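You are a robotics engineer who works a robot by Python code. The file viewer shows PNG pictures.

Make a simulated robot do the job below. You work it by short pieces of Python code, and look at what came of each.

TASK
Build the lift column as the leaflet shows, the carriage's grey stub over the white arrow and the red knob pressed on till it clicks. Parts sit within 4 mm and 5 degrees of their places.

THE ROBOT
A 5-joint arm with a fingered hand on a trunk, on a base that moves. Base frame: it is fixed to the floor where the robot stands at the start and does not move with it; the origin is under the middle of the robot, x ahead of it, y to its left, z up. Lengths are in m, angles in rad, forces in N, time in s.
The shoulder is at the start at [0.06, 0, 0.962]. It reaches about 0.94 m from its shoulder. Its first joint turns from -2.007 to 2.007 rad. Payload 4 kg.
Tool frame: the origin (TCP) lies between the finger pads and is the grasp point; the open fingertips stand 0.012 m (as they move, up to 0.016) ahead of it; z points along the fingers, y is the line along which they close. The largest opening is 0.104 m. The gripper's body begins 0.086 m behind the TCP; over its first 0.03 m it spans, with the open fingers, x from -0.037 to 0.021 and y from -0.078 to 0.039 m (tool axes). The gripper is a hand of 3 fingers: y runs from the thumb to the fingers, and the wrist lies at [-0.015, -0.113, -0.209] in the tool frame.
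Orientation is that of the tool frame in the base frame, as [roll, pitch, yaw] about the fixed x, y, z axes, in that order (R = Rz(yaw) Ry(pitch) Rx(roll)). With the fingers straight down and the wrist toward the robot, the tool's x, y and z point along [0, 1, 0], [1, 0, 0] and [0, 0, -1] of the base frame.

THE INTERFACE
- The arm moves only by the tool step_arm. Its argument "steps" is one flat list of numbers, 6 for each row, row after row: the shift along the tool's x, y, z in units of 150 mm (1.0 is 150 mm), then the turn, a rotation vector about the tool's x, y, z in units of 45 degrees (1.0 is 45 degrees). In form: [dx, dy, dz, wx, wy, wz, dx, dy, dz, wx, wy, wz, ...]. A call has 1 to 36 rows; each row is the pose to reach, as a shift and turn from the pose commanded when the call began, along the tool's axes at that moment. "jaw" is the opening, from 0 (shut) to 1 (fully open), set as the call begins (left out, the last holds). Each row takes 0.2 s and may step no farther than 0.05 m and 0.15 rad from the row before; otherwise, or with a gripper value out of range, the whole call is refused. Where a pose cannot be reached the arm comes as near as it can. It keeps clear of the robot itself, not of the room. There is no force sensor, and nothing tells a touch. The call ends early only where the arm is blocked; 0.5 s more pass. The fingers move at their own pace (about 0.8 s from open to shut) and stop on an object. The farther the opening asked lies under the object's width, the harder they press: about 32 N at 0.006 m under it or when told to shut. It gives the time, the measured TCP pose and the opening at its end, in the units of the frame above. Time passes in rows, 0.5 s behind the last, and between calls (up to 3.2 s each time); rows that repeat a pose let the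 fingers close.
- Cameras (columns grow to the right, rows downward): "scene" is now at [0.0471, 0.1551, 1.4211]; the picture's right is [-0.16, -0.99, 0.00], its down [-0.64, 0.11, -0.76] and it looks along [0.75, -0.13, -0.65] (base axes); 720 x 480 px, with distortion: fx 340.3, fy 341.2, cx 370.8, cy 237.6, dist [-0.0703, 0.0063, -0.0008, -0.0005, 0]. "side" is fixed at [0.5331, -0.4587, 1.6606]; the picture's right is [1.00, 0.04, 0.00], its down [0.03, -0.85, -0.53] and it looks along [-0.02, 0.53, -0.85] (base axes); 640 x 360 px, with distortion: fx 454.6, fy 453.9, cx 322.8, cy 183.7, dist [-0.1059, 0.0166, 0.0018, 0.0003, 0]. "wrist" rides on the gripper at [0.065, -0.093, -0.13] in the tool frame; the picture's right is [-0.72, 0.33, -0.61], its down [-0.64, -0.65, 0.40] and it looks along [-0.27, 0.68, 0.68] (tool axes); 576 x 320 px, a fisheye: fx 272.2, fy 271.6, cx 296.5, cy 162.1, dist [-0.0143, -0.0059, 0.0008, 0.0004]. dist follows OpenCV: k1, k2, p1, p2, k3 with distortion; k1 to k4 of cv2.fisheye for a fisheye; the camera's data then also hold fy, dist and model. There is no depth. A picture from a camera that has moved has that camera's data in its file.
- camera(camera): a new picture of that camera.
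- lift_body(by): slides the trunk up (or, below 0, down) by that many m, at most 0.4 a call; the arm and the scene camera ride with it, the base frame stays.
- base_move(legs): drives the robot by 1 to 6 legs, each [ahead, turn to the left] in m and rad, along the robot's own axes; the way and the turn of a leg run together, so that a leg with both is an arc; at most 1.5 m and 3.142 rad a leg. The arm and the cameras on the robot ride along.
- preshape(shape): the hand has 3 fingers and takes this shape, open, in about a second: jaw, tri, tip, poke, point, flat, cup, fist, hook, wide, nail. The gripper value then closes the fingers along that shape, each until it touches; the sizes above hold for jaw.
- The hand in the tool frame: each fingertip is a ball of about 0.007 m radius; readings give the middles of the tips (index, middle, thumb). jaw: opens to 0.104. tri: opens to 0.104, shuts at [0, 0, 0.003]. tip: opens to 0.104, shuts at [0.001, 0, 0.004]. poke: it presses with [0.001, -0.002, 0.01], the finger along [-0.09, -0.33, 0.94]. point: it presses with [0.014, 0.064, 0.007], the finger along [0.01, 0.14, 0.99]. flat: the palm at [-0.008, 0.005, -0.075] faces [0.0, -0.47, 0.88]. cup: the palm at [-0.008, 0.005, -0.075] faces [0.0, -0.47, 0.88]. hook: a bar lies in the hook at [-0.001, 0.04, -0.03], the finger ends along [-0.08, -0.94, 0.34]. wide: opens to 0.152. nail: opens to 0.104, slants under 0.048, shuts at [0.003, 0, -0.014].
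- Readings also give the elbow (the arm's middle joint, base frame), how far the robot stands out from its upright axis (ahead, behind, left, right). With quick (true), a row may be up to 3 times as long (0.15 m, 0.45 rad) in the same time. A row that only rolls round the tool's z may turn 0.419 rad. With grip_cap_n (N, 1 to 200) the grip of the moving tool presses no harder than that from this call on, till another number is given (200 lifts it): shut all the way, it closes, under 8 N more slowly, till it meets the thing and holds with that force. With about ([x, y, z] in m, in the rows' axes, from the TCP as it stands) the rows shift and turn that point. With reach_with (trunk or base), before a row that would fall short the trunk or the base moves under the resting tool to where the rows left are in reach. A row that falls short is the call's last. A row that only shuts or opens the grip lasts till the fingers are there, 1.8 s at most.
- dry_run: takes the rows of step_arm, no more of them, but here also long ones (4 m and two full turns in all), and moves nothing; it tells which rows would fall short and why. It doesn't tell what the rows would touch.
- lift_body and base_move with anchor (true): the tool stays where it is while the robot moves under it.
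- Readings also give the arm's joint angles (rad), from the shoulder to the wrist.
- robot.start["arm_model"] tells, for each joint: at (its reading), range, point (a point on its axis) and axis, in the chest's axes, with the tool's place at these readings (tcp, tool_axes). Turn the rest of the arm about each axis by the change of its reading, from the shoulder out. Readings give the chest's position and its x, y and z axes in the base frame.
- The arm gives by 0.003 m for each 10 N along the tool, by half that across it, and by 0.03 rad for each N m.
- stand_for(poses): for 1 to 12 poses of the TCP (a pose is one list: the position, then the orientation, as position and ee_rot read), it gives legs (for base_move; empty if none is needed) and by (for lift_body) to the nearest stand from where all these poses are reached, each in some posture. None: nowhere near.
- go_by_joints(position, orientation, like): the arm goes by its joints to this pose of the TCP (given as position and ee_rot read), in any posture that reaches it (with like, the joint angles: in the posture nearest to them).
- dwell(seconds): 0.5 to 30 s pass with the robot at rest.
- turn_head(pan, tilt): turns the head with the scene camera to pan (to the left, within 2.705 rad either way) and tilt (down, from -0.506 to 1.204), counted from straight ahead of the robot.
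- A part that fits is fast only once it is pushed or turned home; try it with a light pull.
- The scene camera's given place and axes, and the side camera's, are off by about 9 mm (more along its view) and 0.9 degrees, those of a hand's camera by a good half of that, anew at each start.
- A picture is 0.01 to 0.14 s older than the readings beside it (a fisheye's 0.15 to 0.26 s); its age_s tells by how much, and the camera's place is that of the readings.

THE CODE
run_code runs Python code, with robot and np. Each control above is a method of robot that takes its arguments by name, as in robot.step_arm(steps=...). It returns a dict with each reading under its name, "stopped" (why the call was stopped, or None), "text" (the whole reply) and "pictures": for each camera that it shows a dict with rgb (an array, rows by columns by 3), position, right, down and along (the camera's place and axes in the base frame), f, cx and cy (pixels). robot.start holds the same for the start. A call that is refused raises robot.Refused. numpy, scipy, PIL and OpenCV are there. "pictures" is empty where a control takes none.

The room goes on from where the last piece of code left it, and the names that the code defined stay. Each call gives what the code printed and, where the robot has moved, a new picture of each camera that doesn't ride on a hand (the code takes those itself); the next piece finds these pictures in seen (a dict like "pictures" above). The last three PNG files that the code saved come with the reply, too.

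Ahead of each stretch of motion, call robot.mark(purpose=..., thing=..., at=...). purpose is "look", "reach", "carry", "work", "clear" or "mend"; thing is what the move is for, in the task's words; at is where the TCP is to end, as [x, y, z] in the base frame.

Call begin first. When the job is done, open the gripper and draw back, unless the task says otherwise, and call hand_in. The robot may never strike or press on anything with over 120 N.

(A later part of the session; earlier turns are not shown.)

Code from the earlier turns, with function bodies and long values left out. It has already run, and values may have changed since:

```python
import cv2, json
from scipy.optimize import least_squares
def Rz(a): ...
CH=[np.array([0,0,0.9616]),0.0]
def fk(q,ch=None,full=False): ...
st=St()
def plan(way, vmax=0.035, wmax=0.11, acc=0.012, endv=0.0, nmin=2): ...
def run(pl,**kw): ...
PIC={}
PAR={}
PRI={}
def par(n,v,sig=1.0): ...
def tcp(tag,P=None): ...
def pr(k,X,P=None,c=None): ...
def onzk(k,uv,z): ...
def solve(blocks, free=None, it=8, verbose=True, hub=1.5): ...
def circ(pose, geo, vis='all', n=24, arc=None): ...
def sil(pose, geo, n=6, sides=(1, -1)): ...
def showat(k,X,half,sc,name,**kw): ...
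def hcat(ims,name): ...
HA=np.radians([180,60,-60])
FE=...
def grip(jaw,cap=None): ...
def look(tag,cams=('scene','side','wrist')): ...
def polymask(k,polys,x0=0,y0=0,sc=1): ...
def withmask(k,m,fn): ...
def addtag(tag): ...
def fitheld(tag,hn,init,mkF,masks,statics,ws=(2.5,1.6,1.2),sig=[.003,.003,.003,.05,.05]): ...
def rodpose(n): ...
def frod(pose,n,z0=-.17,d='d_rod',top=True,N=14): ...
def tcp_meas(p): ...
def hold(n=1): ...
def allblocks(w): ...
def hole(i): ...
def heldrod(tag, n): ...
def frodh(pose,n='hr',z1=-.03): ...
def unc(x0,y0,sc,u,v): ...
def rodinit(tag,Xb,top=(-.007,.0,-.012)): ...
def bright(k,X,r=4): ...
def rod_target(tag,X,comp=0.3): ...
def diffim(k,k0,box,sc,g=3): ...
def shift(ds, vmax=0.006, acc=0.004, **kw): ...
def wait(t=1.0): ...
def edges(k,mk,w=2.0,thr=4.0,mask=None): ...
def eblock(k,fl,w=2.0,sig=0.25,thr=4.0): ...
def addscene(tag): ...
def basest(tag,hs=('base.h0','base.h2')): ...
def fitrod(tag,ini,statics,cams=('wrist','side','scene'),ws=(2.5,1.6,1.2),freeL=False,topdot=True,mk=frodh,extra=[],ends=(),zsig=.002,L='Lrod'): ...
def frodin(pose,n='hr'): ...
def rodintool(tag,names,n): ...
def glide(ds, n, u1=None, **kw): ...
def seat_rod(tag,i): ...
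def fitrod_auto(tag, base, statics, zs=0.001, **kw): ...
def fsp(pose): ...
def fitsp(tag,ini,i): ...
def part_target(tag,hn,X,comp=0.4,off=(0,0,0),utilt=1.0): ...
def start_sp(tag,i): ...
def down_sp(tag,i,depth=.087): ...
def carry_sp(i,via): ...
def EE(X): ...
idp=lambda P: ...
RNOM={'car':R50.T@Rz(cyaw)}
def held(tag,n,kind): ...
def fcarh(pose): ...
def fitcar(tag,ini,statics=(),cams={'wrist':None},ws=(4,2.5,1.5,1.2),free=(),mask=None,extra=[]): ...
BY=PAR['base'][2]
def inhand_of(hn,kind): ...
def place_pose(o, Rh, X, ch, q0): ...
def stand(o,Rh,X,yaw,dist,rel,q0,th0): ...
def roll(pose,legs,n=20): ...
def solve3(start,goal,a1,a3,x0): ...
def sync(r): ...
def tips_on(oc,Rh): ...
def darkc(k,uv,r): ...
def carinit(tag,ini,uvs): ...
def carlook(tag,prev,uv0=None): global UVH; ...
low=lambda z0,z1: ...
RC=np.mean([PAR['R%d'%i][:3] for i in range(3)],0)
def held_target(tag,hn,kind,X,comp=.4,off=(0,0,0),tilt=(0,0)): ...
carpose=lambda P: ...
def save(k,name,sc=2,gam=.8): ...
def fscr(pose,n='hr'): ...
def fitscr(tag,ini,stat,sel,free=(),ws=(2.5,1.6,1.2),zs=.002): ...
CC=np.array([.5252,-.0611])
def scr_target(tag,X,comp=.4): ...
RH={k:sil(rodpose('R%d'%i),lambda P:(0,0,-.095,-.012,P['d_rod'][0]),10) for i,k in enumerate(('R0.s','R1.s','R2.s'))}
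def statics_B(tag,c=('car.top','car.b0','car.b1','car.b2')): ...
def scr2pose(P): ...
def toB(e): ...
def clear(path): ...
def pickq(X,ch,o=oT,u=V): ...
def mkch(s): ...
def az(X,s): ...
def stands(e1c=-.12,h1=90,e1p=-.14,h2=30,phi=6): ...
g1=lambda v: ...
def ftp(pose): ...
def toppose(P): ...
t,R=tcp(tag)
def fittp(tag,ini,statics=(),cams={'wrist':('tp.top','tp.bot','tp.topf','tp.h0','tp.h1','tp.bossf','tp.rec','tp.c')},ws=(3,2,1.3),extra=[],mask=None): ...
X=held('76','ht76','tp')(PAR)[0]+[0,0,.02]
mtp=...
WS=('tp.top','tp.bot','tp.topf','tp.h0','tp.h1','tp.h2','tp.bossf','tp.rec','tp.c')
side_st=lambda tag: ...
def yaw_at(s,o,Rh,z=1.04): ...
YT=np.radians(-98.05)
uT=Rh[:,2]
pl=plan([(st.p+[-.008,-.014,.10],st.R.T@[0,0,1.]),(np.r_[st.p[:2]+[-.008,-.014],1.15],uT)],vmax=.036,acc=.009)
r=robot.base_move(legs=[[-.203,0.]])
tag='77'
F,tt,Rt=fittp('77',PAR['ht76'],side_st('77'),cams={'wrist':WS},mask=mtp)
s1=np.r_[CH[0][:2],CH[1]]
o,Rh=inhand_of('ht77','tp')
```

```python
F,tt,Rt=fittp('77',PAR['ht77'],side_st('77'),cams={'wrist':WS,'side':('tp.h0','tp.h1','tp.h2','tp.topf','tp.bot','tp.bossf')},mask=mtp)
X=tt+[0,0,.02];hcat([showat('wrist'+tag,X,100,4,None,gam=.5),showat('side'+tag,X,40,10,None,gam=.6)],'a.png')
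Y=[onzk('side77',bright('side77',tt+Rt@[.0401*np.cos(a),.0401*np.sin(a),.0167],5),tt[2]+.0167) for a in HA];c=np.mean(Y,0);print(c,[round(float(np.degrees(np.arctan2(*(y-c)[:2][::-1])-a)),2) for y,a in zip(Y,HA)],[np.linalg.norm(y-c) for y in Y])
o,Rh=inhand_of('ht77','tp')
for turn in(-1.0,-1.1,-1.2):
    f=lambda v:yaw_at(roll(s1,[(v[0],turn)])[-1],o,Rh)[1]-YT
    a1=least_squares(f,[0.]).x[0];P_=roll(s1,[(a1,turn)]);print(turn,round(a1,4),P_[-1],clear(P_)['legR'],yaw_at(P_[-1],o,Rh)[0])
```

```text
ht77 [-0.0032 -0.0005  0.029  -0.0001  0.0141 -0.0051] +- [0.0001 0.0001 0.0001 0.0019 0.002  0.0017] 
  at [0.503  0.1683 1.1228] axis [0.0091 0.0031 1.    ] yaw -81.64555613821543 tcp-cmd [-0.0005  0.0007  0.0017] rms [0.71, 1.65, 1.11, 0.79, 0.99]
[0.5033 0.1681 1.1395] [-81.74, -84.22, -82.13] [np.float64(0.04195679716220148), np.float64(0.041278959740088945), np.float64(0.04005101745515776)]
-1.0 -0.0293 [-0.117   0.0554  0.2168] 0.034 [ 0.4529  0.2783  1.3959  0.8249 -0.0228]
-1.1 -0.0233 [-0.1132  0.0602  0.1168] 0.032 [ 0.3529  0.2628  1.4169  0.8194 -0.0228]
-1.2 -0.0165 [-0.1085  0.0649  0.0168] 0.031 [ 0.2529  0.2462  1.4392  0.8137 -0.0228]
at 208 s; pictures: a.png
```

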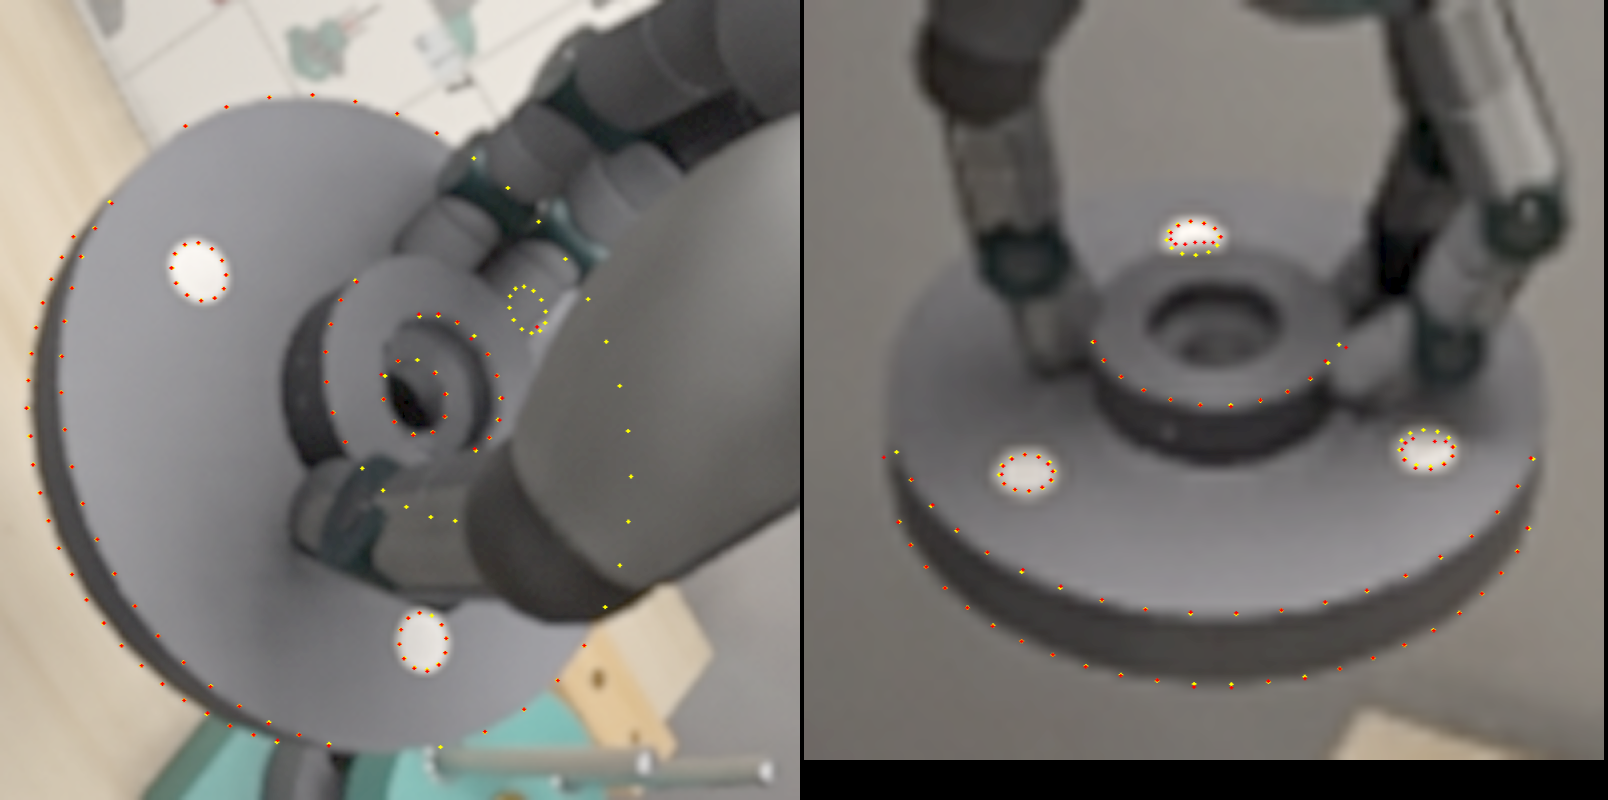

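```python
r=robot.base_move(legs=[[-.029,-1.0]]);sync(r);CH[0][2]=.9621;st.p,st.R=fk(st.q);print(r['text'][:100])
s2=np.r_[CH[0][:2],CH[1]];q,y,p,e=yaw_at(s2,o,Rh);print(s2,q,np.degrees(y),p)
wait(.5);look(78);addscene('78');tag='78';PRI['scene'+tag][1][:]=.002
F,tt,Rt=fittp('78',PAR['ht77'],side_st('78'),cams={'wrist':WS},mask=mtp)
o,Rh=inhand_of('ht78','tp');q,y,p,e=yaw_at(s2,o,Rh);print(np.degrees(y))
```

```text
t 211.7 stopped None cmd [ 0.2821 -0.4029  1.1501] read-cmd [-0.0004  0.0004  0.0011] fk-cmd [-0.0008  0.0001  0.0021]
   rot read-cmd [ 0.0044  0.0034 -0.0009] fk-cmd [0.0029 0.0034 0.0006] w 0.0331 chest [-0.1172, 0.0554, 0.9622] [-0.1167, 0.0541, 0.205]
   tips [[0.0048, 0.0231, 0.0041], [-0.011, 0.024, 0.0039], [-0.0014, -0.0266, 0.0031]]
clock: 211.7
position: [0.2817, -0.4025, 1.1512]
ee_rot: [-3.13, 0.017, 0.624]
width: 0.0331
shape: 
[-0.1172  0.0554  0.2016] [ 0.4362  0.2777  1.3967  0.8247 -0.0228] -97.96457918113252 [ 0.5266 -0.0577  1.069 ]
ht78 [-0.0042 -0.0004  0.0292 -0.0034  0.0215  0.0154] +- [0.0001 0.0001 0.0001 0.0027 0.0031 0.002 ] 
  at [ 0.2764 -0.4045  1.1225] axis [ 0.0048 -0.0114  0.9999] yaw -138.5846622568454 tcp-cmd [-0.0014  0.0006  0.0016] rms [0.71, 1.67, 1.07, 0.7]
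-96.11198023684477
at 212 s; pictures: scene, side
```

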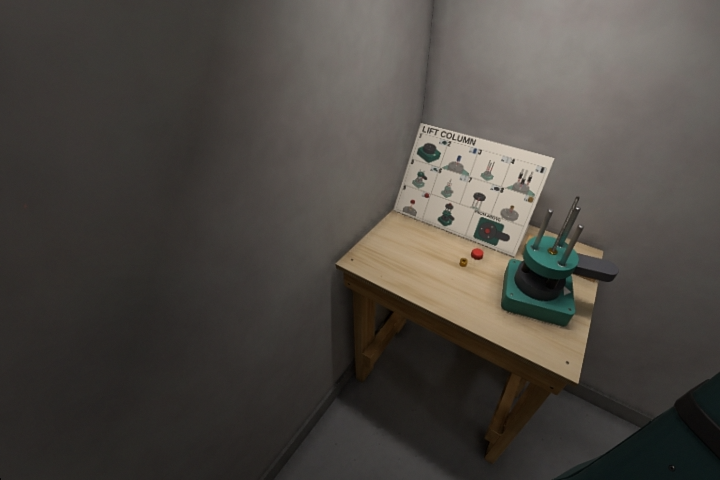

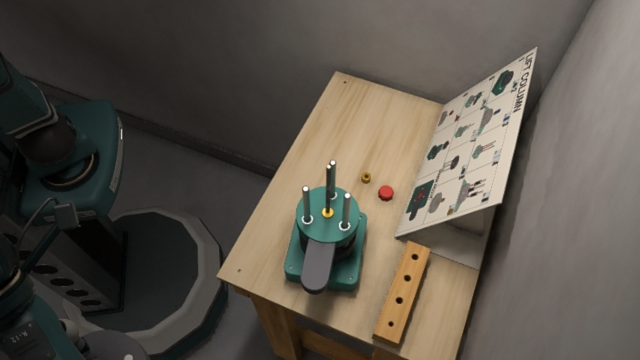

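```python
SC=np.array([.5250,-.0616])
p,u=held_target('78','ht78','tp',np.r_[SC,1.092],.4)
sh=CH[0][:2]+.06*np.array([np.cos(CH[1]),np.sin(CH[1])]);r0=np.linalg.norm(st.p[:2]-sh);r1=np.linalg.norm(p[:2]-sh)
a0=np.arctan2(*(st.p[:2]-sh)[::-1]);a1=np.arctan2(*(p[:2]-sh)[::-1]);u0=st.R.T@[0,0,1.]
way=[(np.r_[sh+(r0+(r1-r0)*s)*np.array([np.cos(a0+(a1-a0)*s),np.sin(a0+(a1-a0)*s)]),z],u0+(u-u0)*s) for s,z in((.25,1.15),(.5,1.148),(.75,1.142),(.93,1.131))]+[(p,u)]
pl=plan(way,vmax=.034,acc=.007);print(len(pl));run(pl);wait(.5)
look(79);addscene('79');tag='79';PRI['scene'+tag][1][:]=.002
par('ht79',PAR['ht78']);F=ftp(held('79','ht79','tp'));X=np.r_[SC,1.07]
FF={**F,**RH,**{k:FE['car2'][k] for k in('car.top','car.b0','car.b1','car.b2')},'s':FE['scr2']['s2.sil']}
hcat([showat('wrist'+tag,X,120,3,None,gam=.6,feats=FF),showat('scene'+tag,X,60,6,None,gam=.6,feats=FF),showat('side'+tag,X,60,6,None,gam=.6,feats=FF)],'a.png')
```

```text
target [ 0.5269 -0.0567  1.1205] yaw -96.16476877789691 axis [-0. -0.  1.]
18
t 216.0 stopped None cmd [ 0.5269 -0.0567  1.1205] read-cmd [-0.0014  0.0031  0.0008] fk-cmd [-0.0007  0.0008  0.0021]
   rot read-cmd [ 0.0025  0.006  -0.0003] fk-cmd [ 0.0025  0.0038 -0.0011] w 0.0329 chest [-0.117, 0.0555, 0.9622] [-0.1167, 0.0541, 0.205]
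   tips [[0.0058, 0.0218, 0.0033], [-0.011, 0.024, 0.0039], [0.0001, -0.0274, 0.0027]]
at 217 s; pictures: scene, side
```

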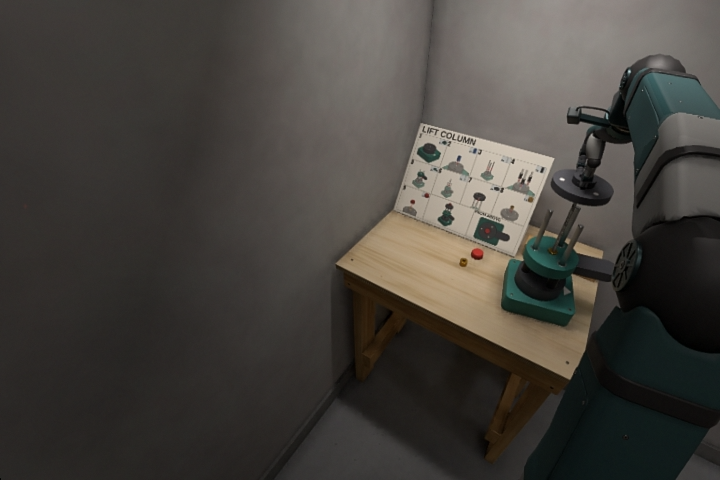

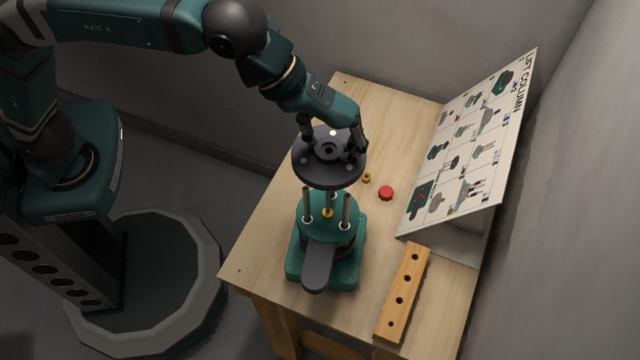

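```python
RL={k:sil(rodpose('R%d'%i),lambda P:(0,0,-.098,-.015,P['d_rod'][0]),10) for i,k in enumerate(('R0.s','R1.s','R2.s'))}
SL={'s':sil(scr2pose,lambda P:(0,0,-.135,-.03,P['d_scr'][0]),12)}
def statics_C(tag,rods=RL):
    c={k:FE['car2'][k] for k in('car.top','car.b0','car.b1','car.b2')}
    return [('scene'+tag,rods),('scene'+tag,{k:FE['car2'][k] for k in('car.top',)}),('scene'+tag,FE['knob']),('scene'+tag,FE['brass']),('scene'+tag,FE['leaf']),('side'+tag,FE['knob']),('side'+tag,c),('side'+tag,{k:rods[k] for k in('R1.s','R2.s')})]
# scene pose at this stand from the unobstructed picture 78
for w in(3,2,1.3):
    Bq=[b for k,fl in statics_C('78')+[('scene78',SL),('scene78',{'a':FE['base']['base.top']})] for b in eblock(k,fl,w)]
    solve(Bq,free=['scene78','side78'],it=4,verbose=False)
print(PAR['scene78'],[round(float(np.sqrt(np.mean(f(PAR)**2))),2) for n,f in Bq])
PAR['scene79'][:]=PAR['scene78']
F,tt,Rt=fittp('79',PAR['ht78'],statics_C('79'),cams={'wrist':WS,'side':('tp.h0','tp.h1','tp.h2','tp.topf','tp.bot','tp.bossf','tp.top'),'scene':('tp.top','tp.bot','tp.h0','tp.h1','tp.h2')},mask=mtp)
hcat([showat('wrist'+tag,X,110,3,None,gam=.6),showat('scene'+tag,X,55,6,None,gam=.6),showat('side'+tag,X,55,6,None,gam=.6)],'a.png')
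hcat([showat('scene78',X-[0,0,.1],70,7,None,gam=.7),showat('side79',tt+[0,0,.02],40,12,None,gam=.6)],'b.png')
```

```text
[0.0007 0.0005 0.0036 0.001  0.0021 0.    ] [1.4, 0.93, 1.13, 0.52, 0.37, 1.62, 1.16, 0.76, 3.01, 1.78]
ht79 [-0.0036 -0.0004  0.0291 -0.0026  0.0085 -0.0084] +- [0.0001 0.0001 0.0001 0.002  0.0019 0.0018] 
  at [ 0.5244 -0.0587  1.0943] axis [0.0025 0.0099 0.9999] yaw -97.5560840984469 tcp-cmd [-0.0012  0.002   0.0028] rms [0.84, 0.86, 1.14, 0.52, 0.47, 1.61, 1.4, 1.04, 0.93, 1.29, 0.62]
at 217 s; pictures: a.png, b.png
```

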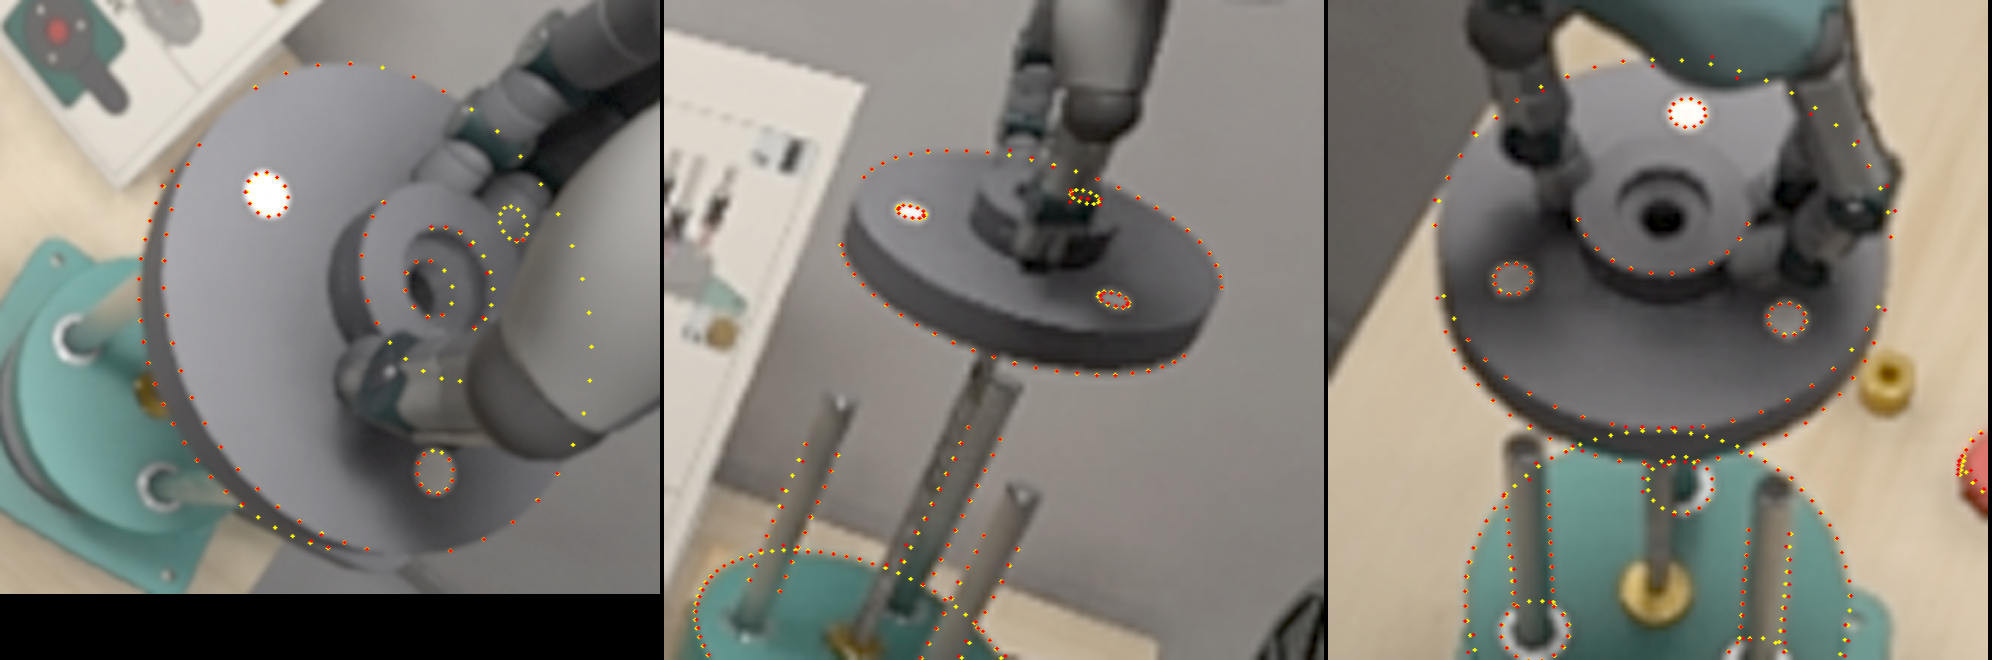

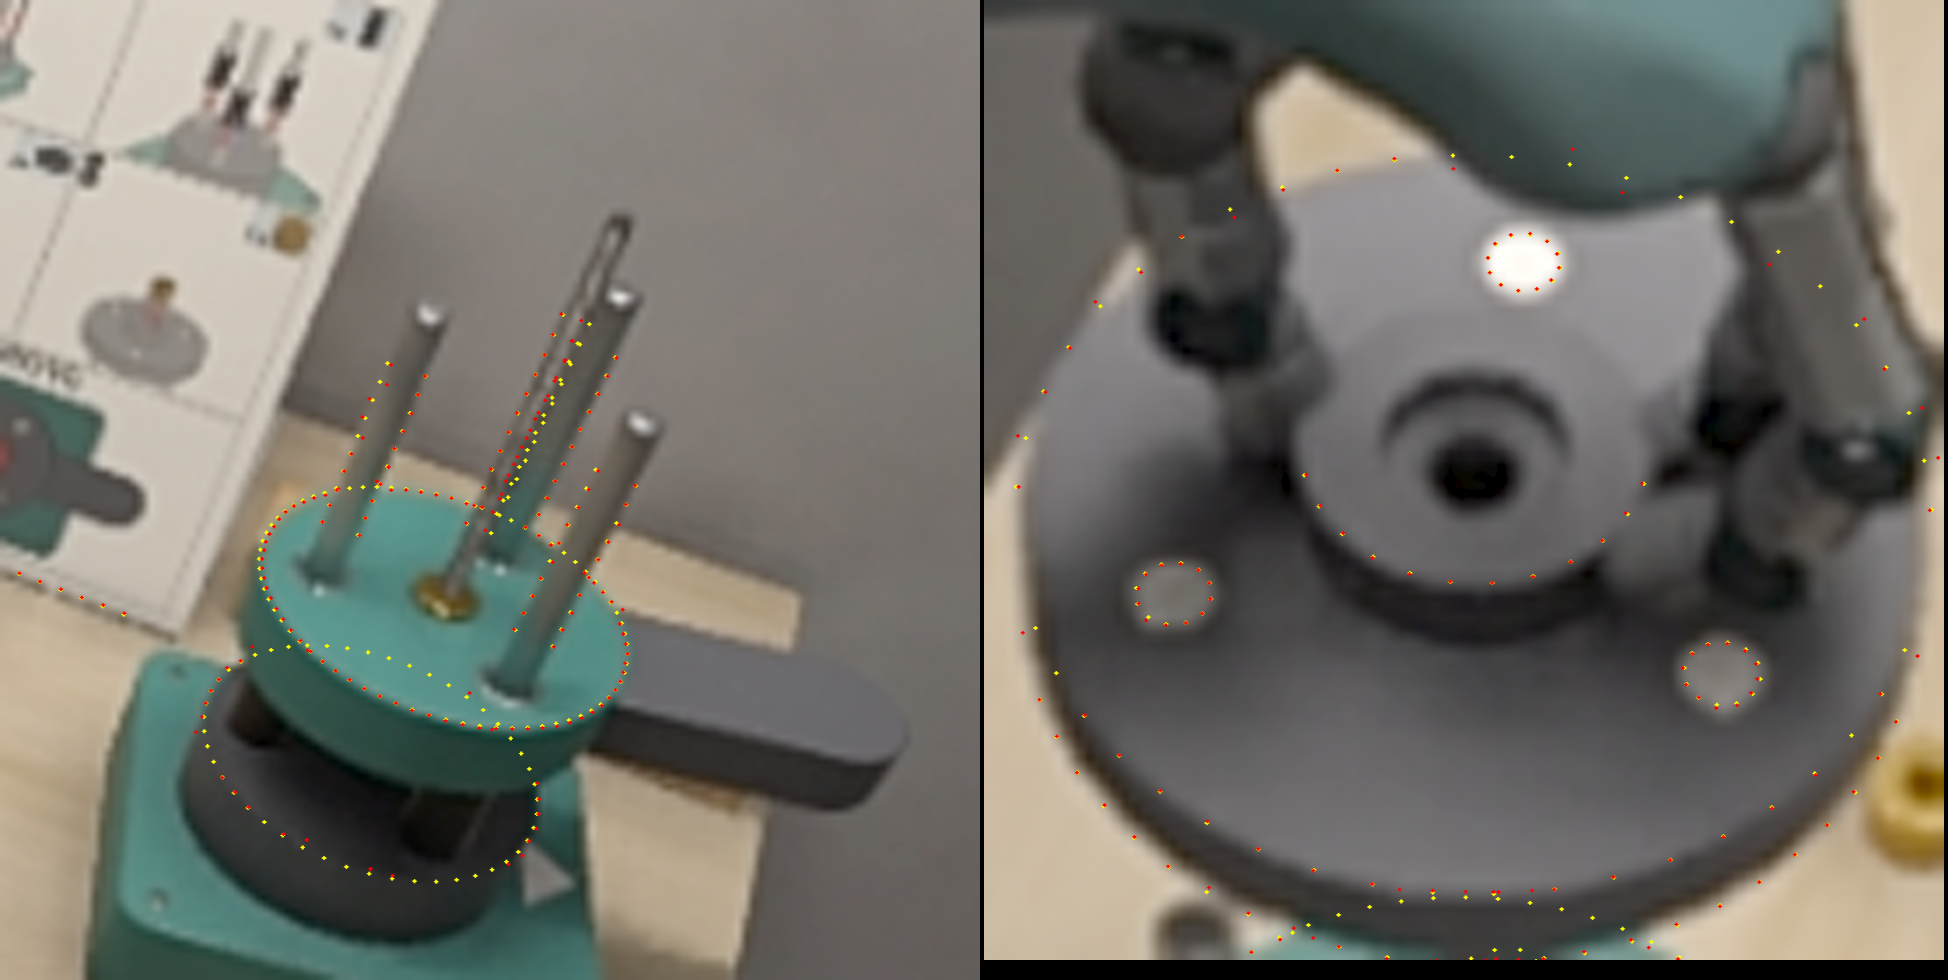

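```python
def wrist_st(tag):
    m=np.zeros((320,576),np.uint8);pose=held(tag,'ht'+tag,'tp');t,R=pose(PAR);a=np.linspace(0,2*np.pi,60)
    pts=np.vstack([pr('wrist'+tag,t+(R@np.c_[.0605*np.cos(a),.0605*np.sin(a),z+0*a].T).T) for z in(0,.0165)])
    cv2.fillConvexPoly(m,cv2.convexHull(np.round(pts).astype(np.int32)),1);m=(m>0)|mtp
    fl={**{k:FE['car2'][k] for k in('car.top','car.b0','car.b2')},'R0':RH['R0.s'],'R2':RH['R2.s']}
    return withmask('wrist'+tag,m,lambda:eblock('wrist'+tag,fl,1.8))
def platelook(tag,prev,rods=RL):
    look(tag);addscene(tag);PRI['scene'+tag][1][:]=.002;PAR['scene'+tag][:]=PAR['scene'+prev]
    cams={'wrist':WS,'side':('tp.h0','tp.h1','tp.h2','tp.topf','tp.bot','tp.bossf'),'scene':('tp.top','tp.bot','tp.h0','tp.h2')}
    par('ht'+tag,PAR['ht'+prev])
    fittp(tag,PAR['ht'+prev],statics_C(tag,rods),cams=cams,mask=mtp,ws=(3,2))
    F,tt,Rt=fittp(tag,PAR['ht'+tag],statics_C(tag,rods),cams=cams,mask=mtp,ws=(1.6,1.2),extra=wrist_st(tag))
    for i in range(3): print('  hole',i,'- rod',tt+Rt@[.0401*np.cos(HA[i]),.0401*np.sin(HA[i]),0]-PAR['R%d'%i][:3])
    X=tt-[0,0,.02];hcat([showat('wrist'+tag,X,110,3,None,gam=.6),showat('scene'+tag,X,55,6,None,gam=.6),showat('side'+tag,X,55,6,None,gam=.6)],'a.png')
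    return F,tt,Rt
F,tt,Rt=fittp('79',PAR['ht79'],statics_C('79'),cams={'wrist':WS,'side':('tp.h0','tp.h1','tp.h2','tp.topf','tp.bot','tp.bossf'),'scene':('tp.top','tp.bot','tp.h0','tp.h2')},mask=mtp,ws=(1.6,1.2),extra=wrist_st('79'))
p,u=held_target('79','ht79','tp',np.r_[SC,1.0845],.6);print(p-st.p,u,st.R.T@[0,0,1])
glide([p-st.p],5,u1=u);wait(.5)
F,tt,Rt=platelook('80','79')
```

```text
ht79 [-0.0036 -0.0004  0.0291 -0.0033  0.0089 -0.0087] +- [0.0001 0.0001 0.0001 0.0018 0.0018 0.0017] 
  at [ 0.5243 -0.0587  1.0944] axis [0.0038 0.009  1.    ] yaw -97.44048880567485 tcp-cmd [-0.0013  0.0019  0.0029] rms [1.36, 0.82, 0.86, 1.04, 0.52, 0.44, 1.6, 1.28, 1.02, 0.93, 0.55, 0.54]
target [ 0.527  -0.0594  1.1114] yaw -98.50241483888834 axis [-0.  0.  1.]
[ 0.0001 -0.0027 -0.0091] [-0.01    0.0027 -0.9999] [-0.0203  0.0028 -0.9998]
t 217.8 stopped None cmd [ 0.527  -0.0594  1.1114] read-cmd [-0.0027  0.0015  0.0018] fk-cmd [-0.0016 -0.0001  0.0018]
   rot read-cmd [-0.0013  0.0078  0.0015] fk-cmd [ 0.0012  0.0059 -0.0005] w 0.0327 chest [-0.1171, 0.0554, 0.9622] [-0.1167, 0.0541, 0.205]
   tips [[0.0058, 0.0218, 0.0033], [-0.011, 0.024, 0.0039], [0.0001, -0.0274, 0.0027]]
ht80 [-0.0039 -0.0005  0.0289 -0.0063  0.0094  0.0104] +- [0.0001 0.0001 0.0001 0.002  0.002  0.0018] 
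  at [ 0.5238 -0.062   1.0854] axis [0.0062 0.0006 1.    ] yaw -97.39890722945763 tcp-cmd [-0.0017  0.0014  0.0029] rms [1.05, 0.98, 1.13, 1.54, 0.46, 1.64, 2.28, 1.05, 1.6, 1.63, 0.81]
ht80 [-0.0039 -0.0005  0.0289 -0.0062  0.0089  0.0098] +- [0.0001 0.0001 0.0001 0.0018 0.0018 0.0017] 
  at [ 0.5238 -0.0621  1.0855] axis [0.0054 0.0012 1.    ] yaw -97.27968039366809 tcp-cmd [-0.0017  0.0012  0.003 ] rms [1.17, 0.83, 0.88, 1.03, 0.53, 0.45, 1.63, 1.05, 1.03, 1.07, 0.7, 0.62]
  hole 0 - rod [-0.0019 -0.0004  0.0524]
  hole 1 - rod [-0.0009  0.      0.0522]
  hole 2 - rod [-0.0014 -0.0008  0.0522]
at 218 s; pictures: scene, side, a.png
```

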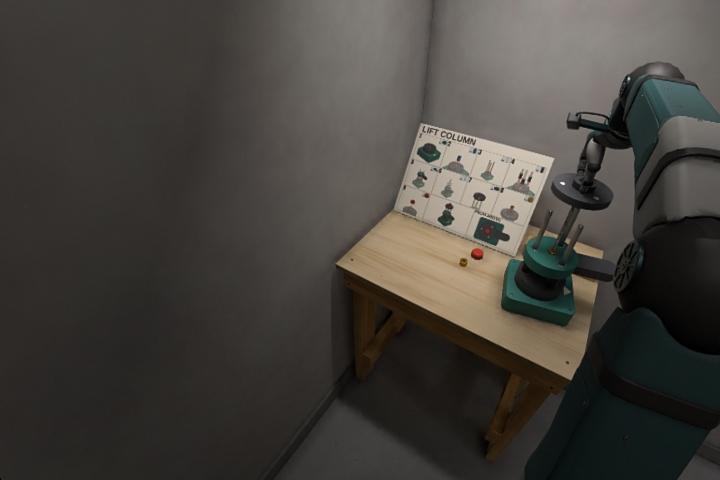

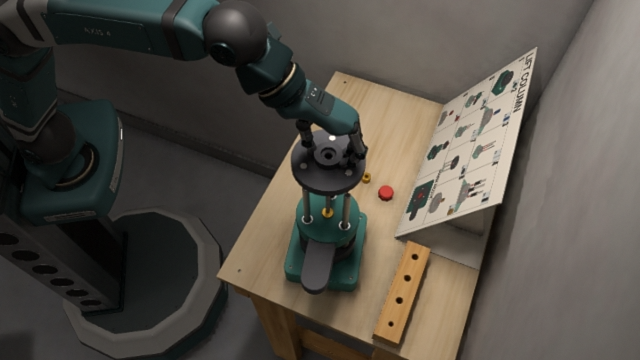

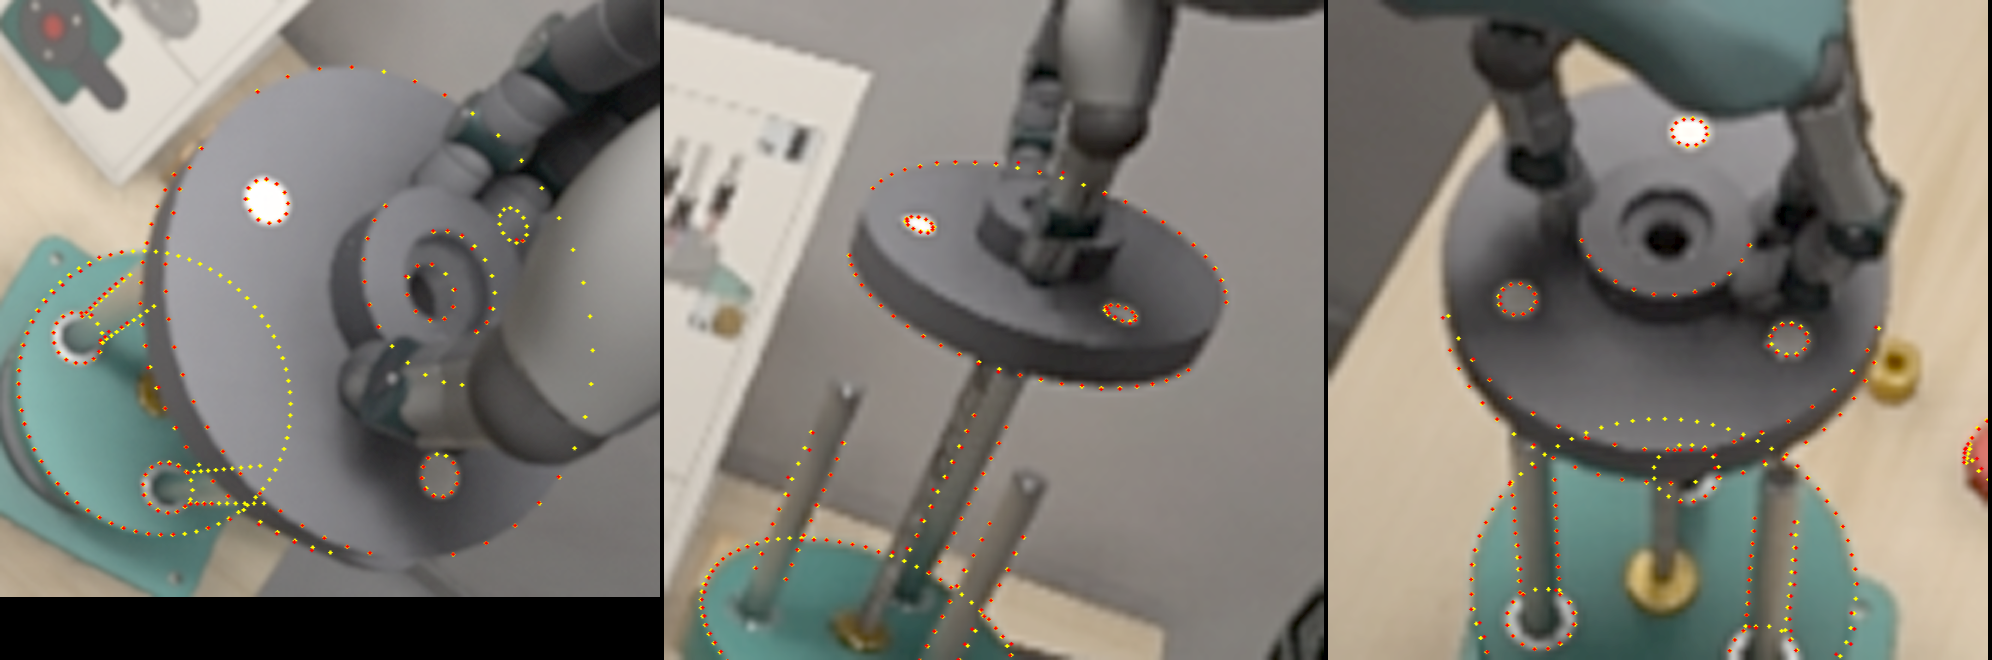

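```python
d=np.array([.0012,.0004,0])
shift([d+[0,0,-.002],d+[0,0,-.012],d+[0,0,-.0475]],vmax=.006,acc=.002);wait(.5)
RL2={k:sil(rodpose('R%d'%i),lambda P:(0,0,-.1,-.05,P['d_rod'][0]),7) for i,k in enumerate(('R0.s','R1.s','R2.s'))}
def statics_C(tag,rods=RL2):
    return [('scene'+tag,{k:rods[k] for k in('R0.s','R2.s')}),('scene'+tag,{'a':circ(lambda P:(P['car2'][:3],np.eye(3)),lambda P:(0,0,P['d_car'][1]-.0004,P['d_car'][0]-.0003),'front',20)}),('scene'+tag,FE['knob']),('scene'+tag,FE['brass']),('scene'+tag,FE['leaf']),('side'+tag,FE['knob']),('side'+tag,{k:FE['car2'][k] for k in('car.s1','car.s-1','car.end')})]
F,tt,Rt=platelook('81','80',RL2)
```

```text
t 221.0 stopped None cmd [ 0.5282 -0.059   1.0639] read-cmd [-0.0014  0.0023  0.0022] fk-cmd [-0.0006  0.0014  0.0032]
   rot read-cmd [0.0007 0.0073 0.0014] fk-cmd [0.0013 0.0038 0.0016] w 0.0327 chest [-0.1171, 0.0554, 0.9622] [-0.1167, 0.0541, 0.205]
   tips [[0.0058, 0.0218, 0.0033], [-0.011, 0.024, 0.0039], [0.0001, -0.0274, 0.0027]]
ht81 [-0.0038 -0.0005  0.029  -0.003   0.0093  0.0028] +- [0.0001 0.0001 0.0001 0.002  0.0021 0.0018] 
  at [ 0.5254 -0.0609  1.0376] axis [ 0.0027 -0.      1.    ] yaw -97.78891095851937 tcp-cmd [-0.0014  0.002   0.0026] rms [0.65, 1.3, 1.48, 1.55, 0.42, 1.57, 1.67, 1.02, 1.29, 1.12]
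ht81 [-0.0039 -0.0005  0.029  -0.0034  0.0081  0.0017] +- [0.0001 0.0001 0.0001 0.002  0.002  0.0018] 
  at [ 0.5255 -0.0607  1.0375] axis [ 0.0019 -0.0009  1.    ] yaw -97.74126881592154 tcp-cmd [-0.0013  0.0021  0.0026] rms [0.98, 0.67, 1.18, 1.02, 0.53, 0.42, 1.58, 1.66, 0.89, 0.75, 0.62]
  hole 0 - rod [0.0001 0.0009 0.0045]
  hole 1 - rod [0.0006 0.0012 0.0043]
  hole 2 - rod [0.0002 0.0009 0.0041]
at 221 s; pictures: scene, side, a.png
```

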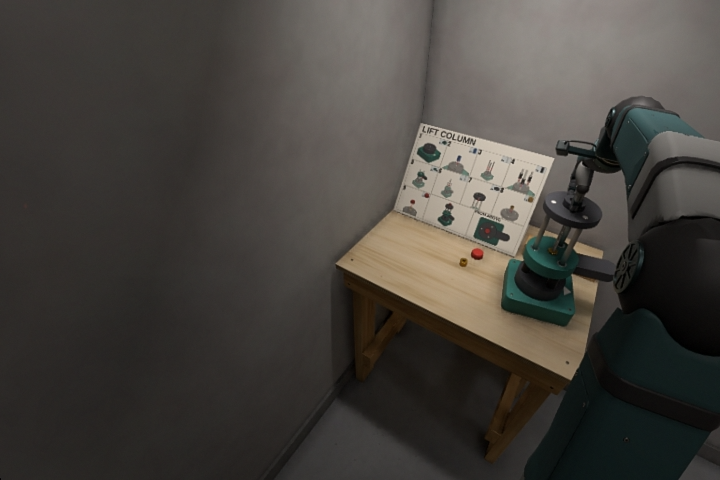

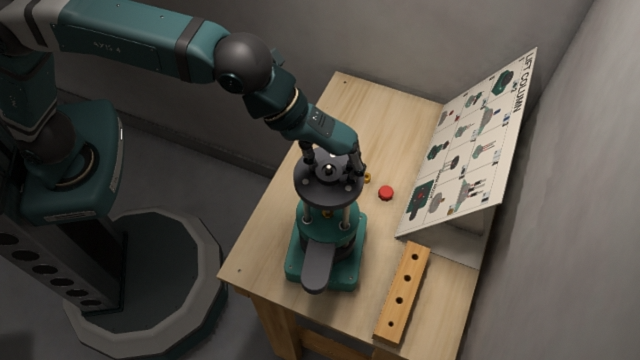

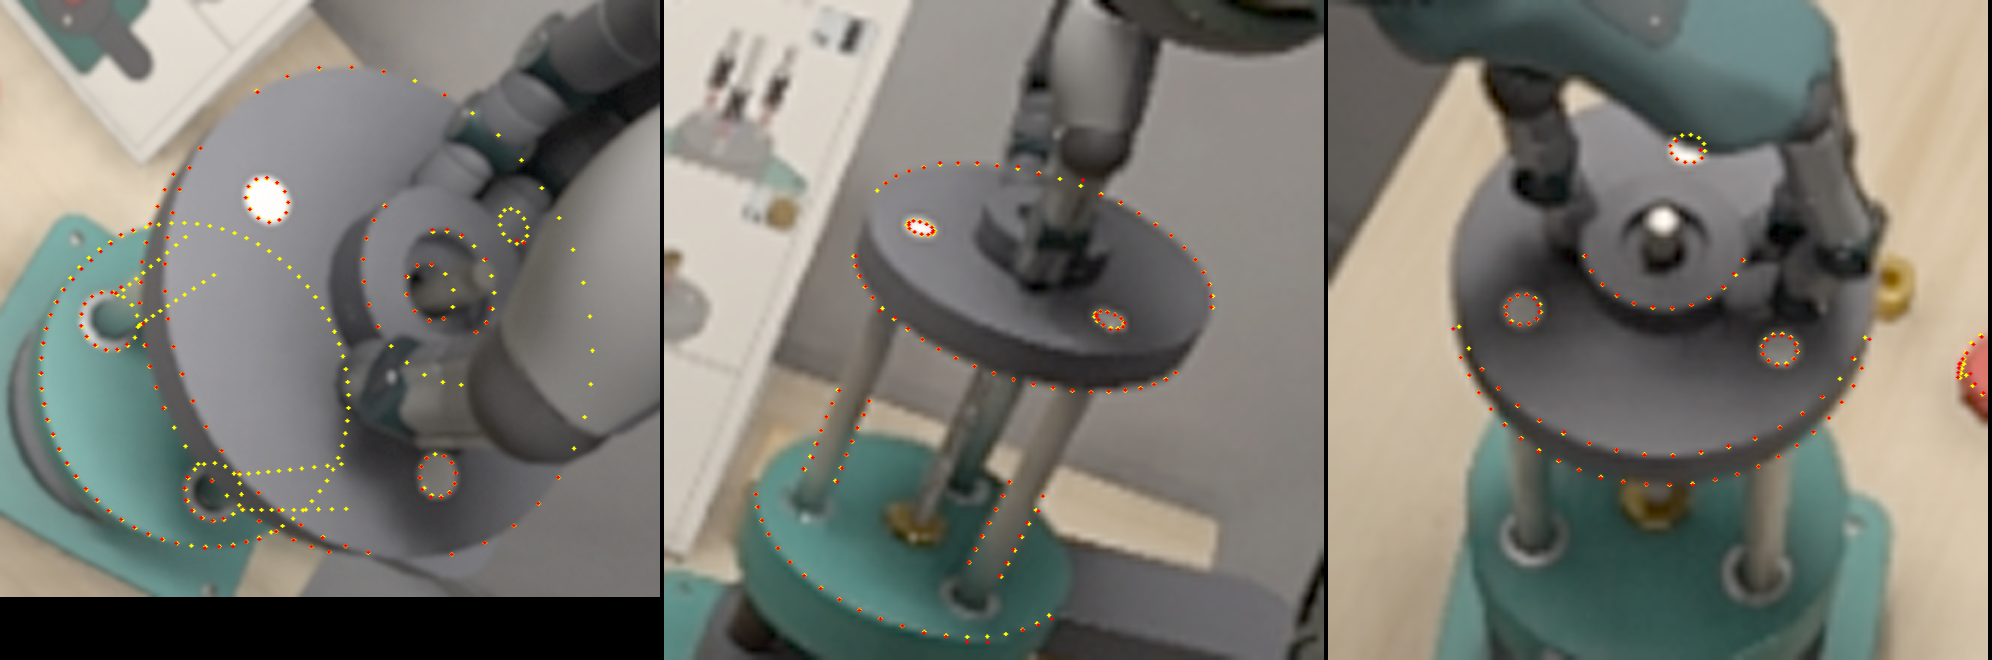

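```python
d=np.array([-.0002,-.0006,0])
shift([d+[0,0,-.002],d+[0,0,-.012]],vmax=.0025,acc=.0015);wait(.5)
F,tt,Rt=platelook('82','81',RL2)
```

```text
t 222.8 stopped None cmd [ 0.528  -0.0596  1.0519] read-cmd [-0.0024  0.0013  0.0018] fk-cmd [-0.0015  0.001   0.0024]
   rot read-cmd [-0.0002  0.0034  0.0015] fk-cmd [0.0009 0.0049 0.0014] w 0.0327 chest [-0.1172, 0.0554, 0.9622] [-0.1167, 0.0541, 0.205]
   tips [[0.0058, 0.0218, 0.0033], [-0.011, 0.024, 0.0039], [0.0001, -0.0274, 0.0027]]
ht82 [-0.0038 -0.0004  0.029  -0.0022  0.0099  0.0028] +- [0.0001 0.0001 0.0001 0.0021 0.0021 0.0018] 
  at [ 0.5245 -0.0617  1.0257] axis [0.003  0.0001 1.    ] yaw -97.85974847450979 tcp-cmd [-0.0021  0.0017  0.0028] rms [0.7, 1.3, 1.48, 1.55, 0.42, 1.57, 1.47, 0.96, 1.72, 0.73]
ht82 [-0.0038 -0.0004  0.029  -0.0036  0.0088  0.0008] +- [0.0001 0.0001 0.0001 0.002  0.0021 0.0018] 
  at [ 0.5246 -0.0616  1.0257] axis [ 0.0026 -0.0006  1.    ] yaw -97.88642066393791 tcp-cmd [-0.002   0.0018  0.0029] rms [1.53, 0.68, 1.25, 1.03, 0.53, 0.43, 1.6, 1.46, 0.88, 0.68, 0.57]
  hole 0 - rod [-0.0006  0.     -0.0073]
  hole 1 - rod [-0.0003  0.0002 -0.0076]
  hole 2 - rod [-0.0007  0.0001 -0.0077]
at 223 s; pictures: scene, side, a.png
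```

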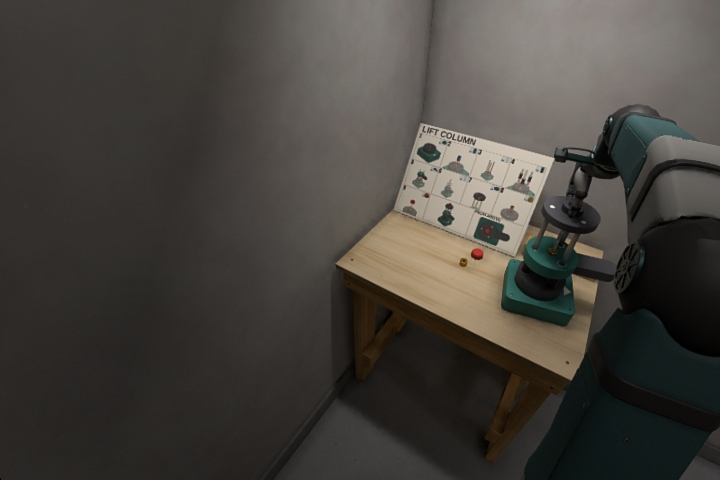

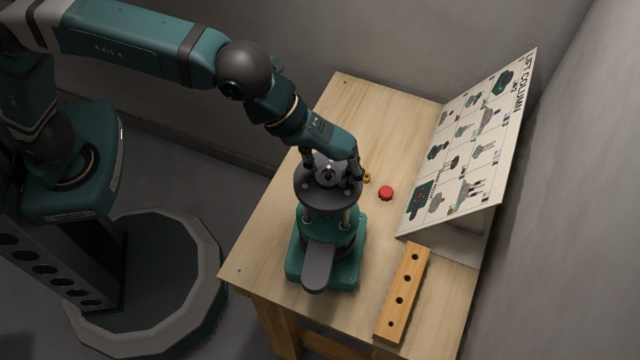

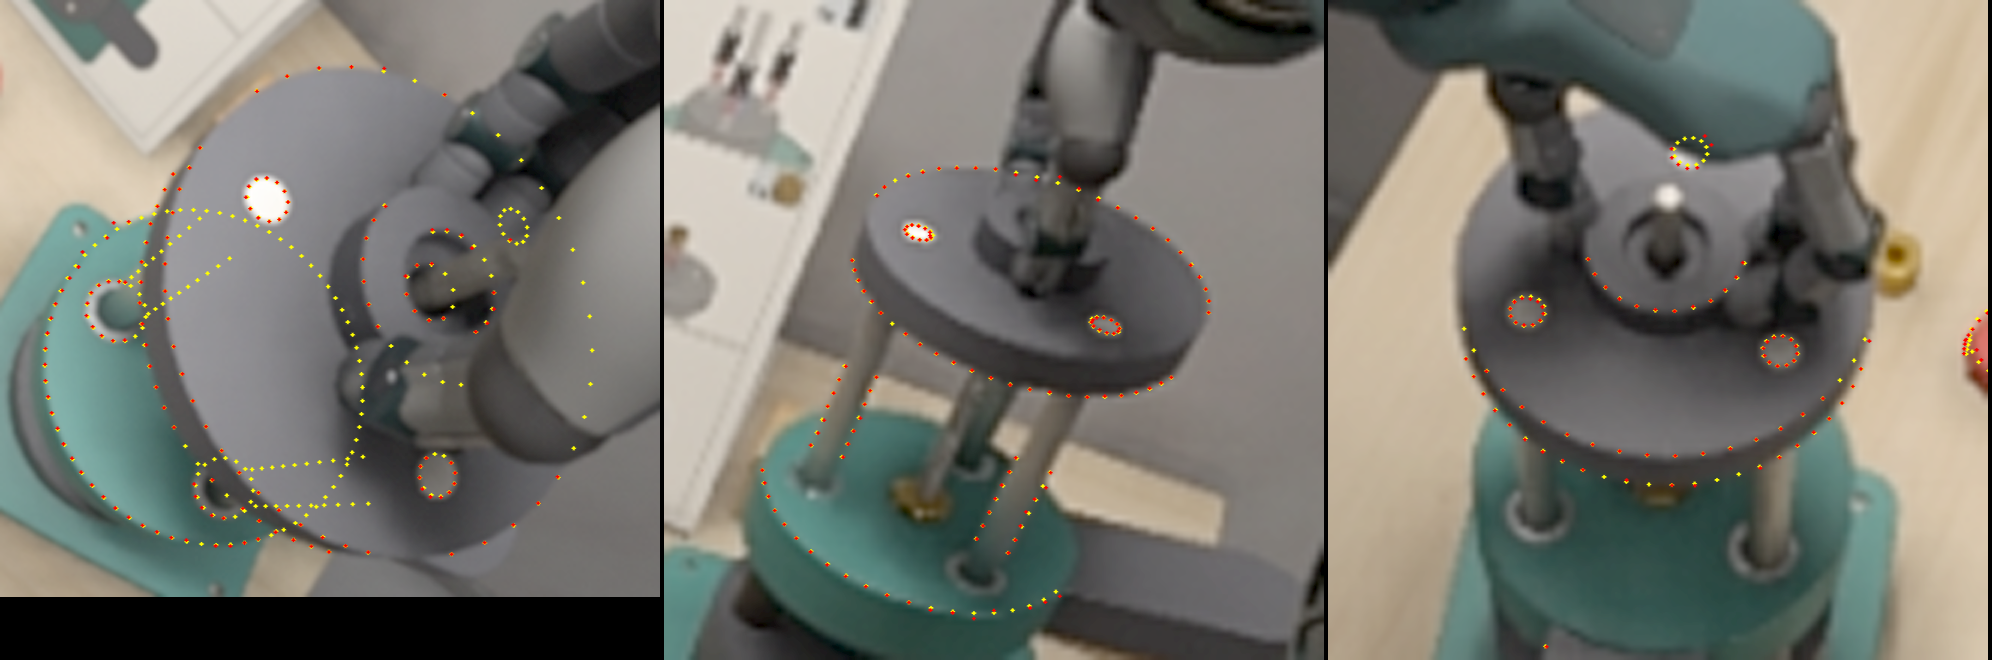

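```python
robot.mark(purpose='work',thing='top plate',at=[float(x) for x in st.p+[.0003,0,-.008]])
glide([[.0003,0,-.008]],5);wait(.5)
F,tt,Rt=platelook('83','82',RL2)
```

```text
t 224.4 stopped None cmd [ 0.5283 -0.0596  1.0439] read-cmd [-0.0021  0.0017  0.0073] fk-cmd [-0.0012  0.0009  0.0063]
   rot read-cmd [-0.0009  0.0003  0.0014] fk-cmd [0.001  0.0028 0.0005] w 0.033 chest [-0.1177, 0.0556, 0.9624] [-0.1167, 0.0541, 0.205]
   tips [[0.0058, 0.0218, 0.0033], [-0.011, 0.024, 0.0039], [0.0001, -0.0274, 0.0027]]
ht83 [-0.0038 -0.0005  0.0284 -0.0024  0.0068  0.0027] +- [0.0001 0.0001 0.0001 0.0021 0.0021 0.0018] 
  at [ 0.525  -0.0614  1.0231] axis [-0.0014  0.0037  1.    ] yaw -97.8943302035491 tcp-cmd [-0.0019  0.0021  0.0076] rms [0.66, 1.24, 1.47, 1.55, 0.44, 1.55, 1.5, 1.21, 1.65, 1.01]
ht83 [-0.0039 -0.0005  0.0284 -0.0038  0.005   0.0003] +- [0.0001 0.0001 0.0001 0.0021 0.0021 0.0018] 
  at [ 0.5251 -0.0612  1.023 ] axis [-0.0021  0.0032  1.    ] yaw -97.91050616290121 tcp-cmd [-0.0018  0.0022  0.0075] rms [1.04, 0.65, 1.21, 1.04, 0.52, 0.44, 1.57, 1.48, 0.81, 0.69, 0.62]
  hole 0 - rod [-0.0001  0.0004 -0.0101]
  hole 1 - rod [ 0.0002  0.0006 -0.01  ]
  hole 2 - rod [-0.0002  0.0005 -0.0105]
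at 225 s; pictures: scene, side, a.png
```

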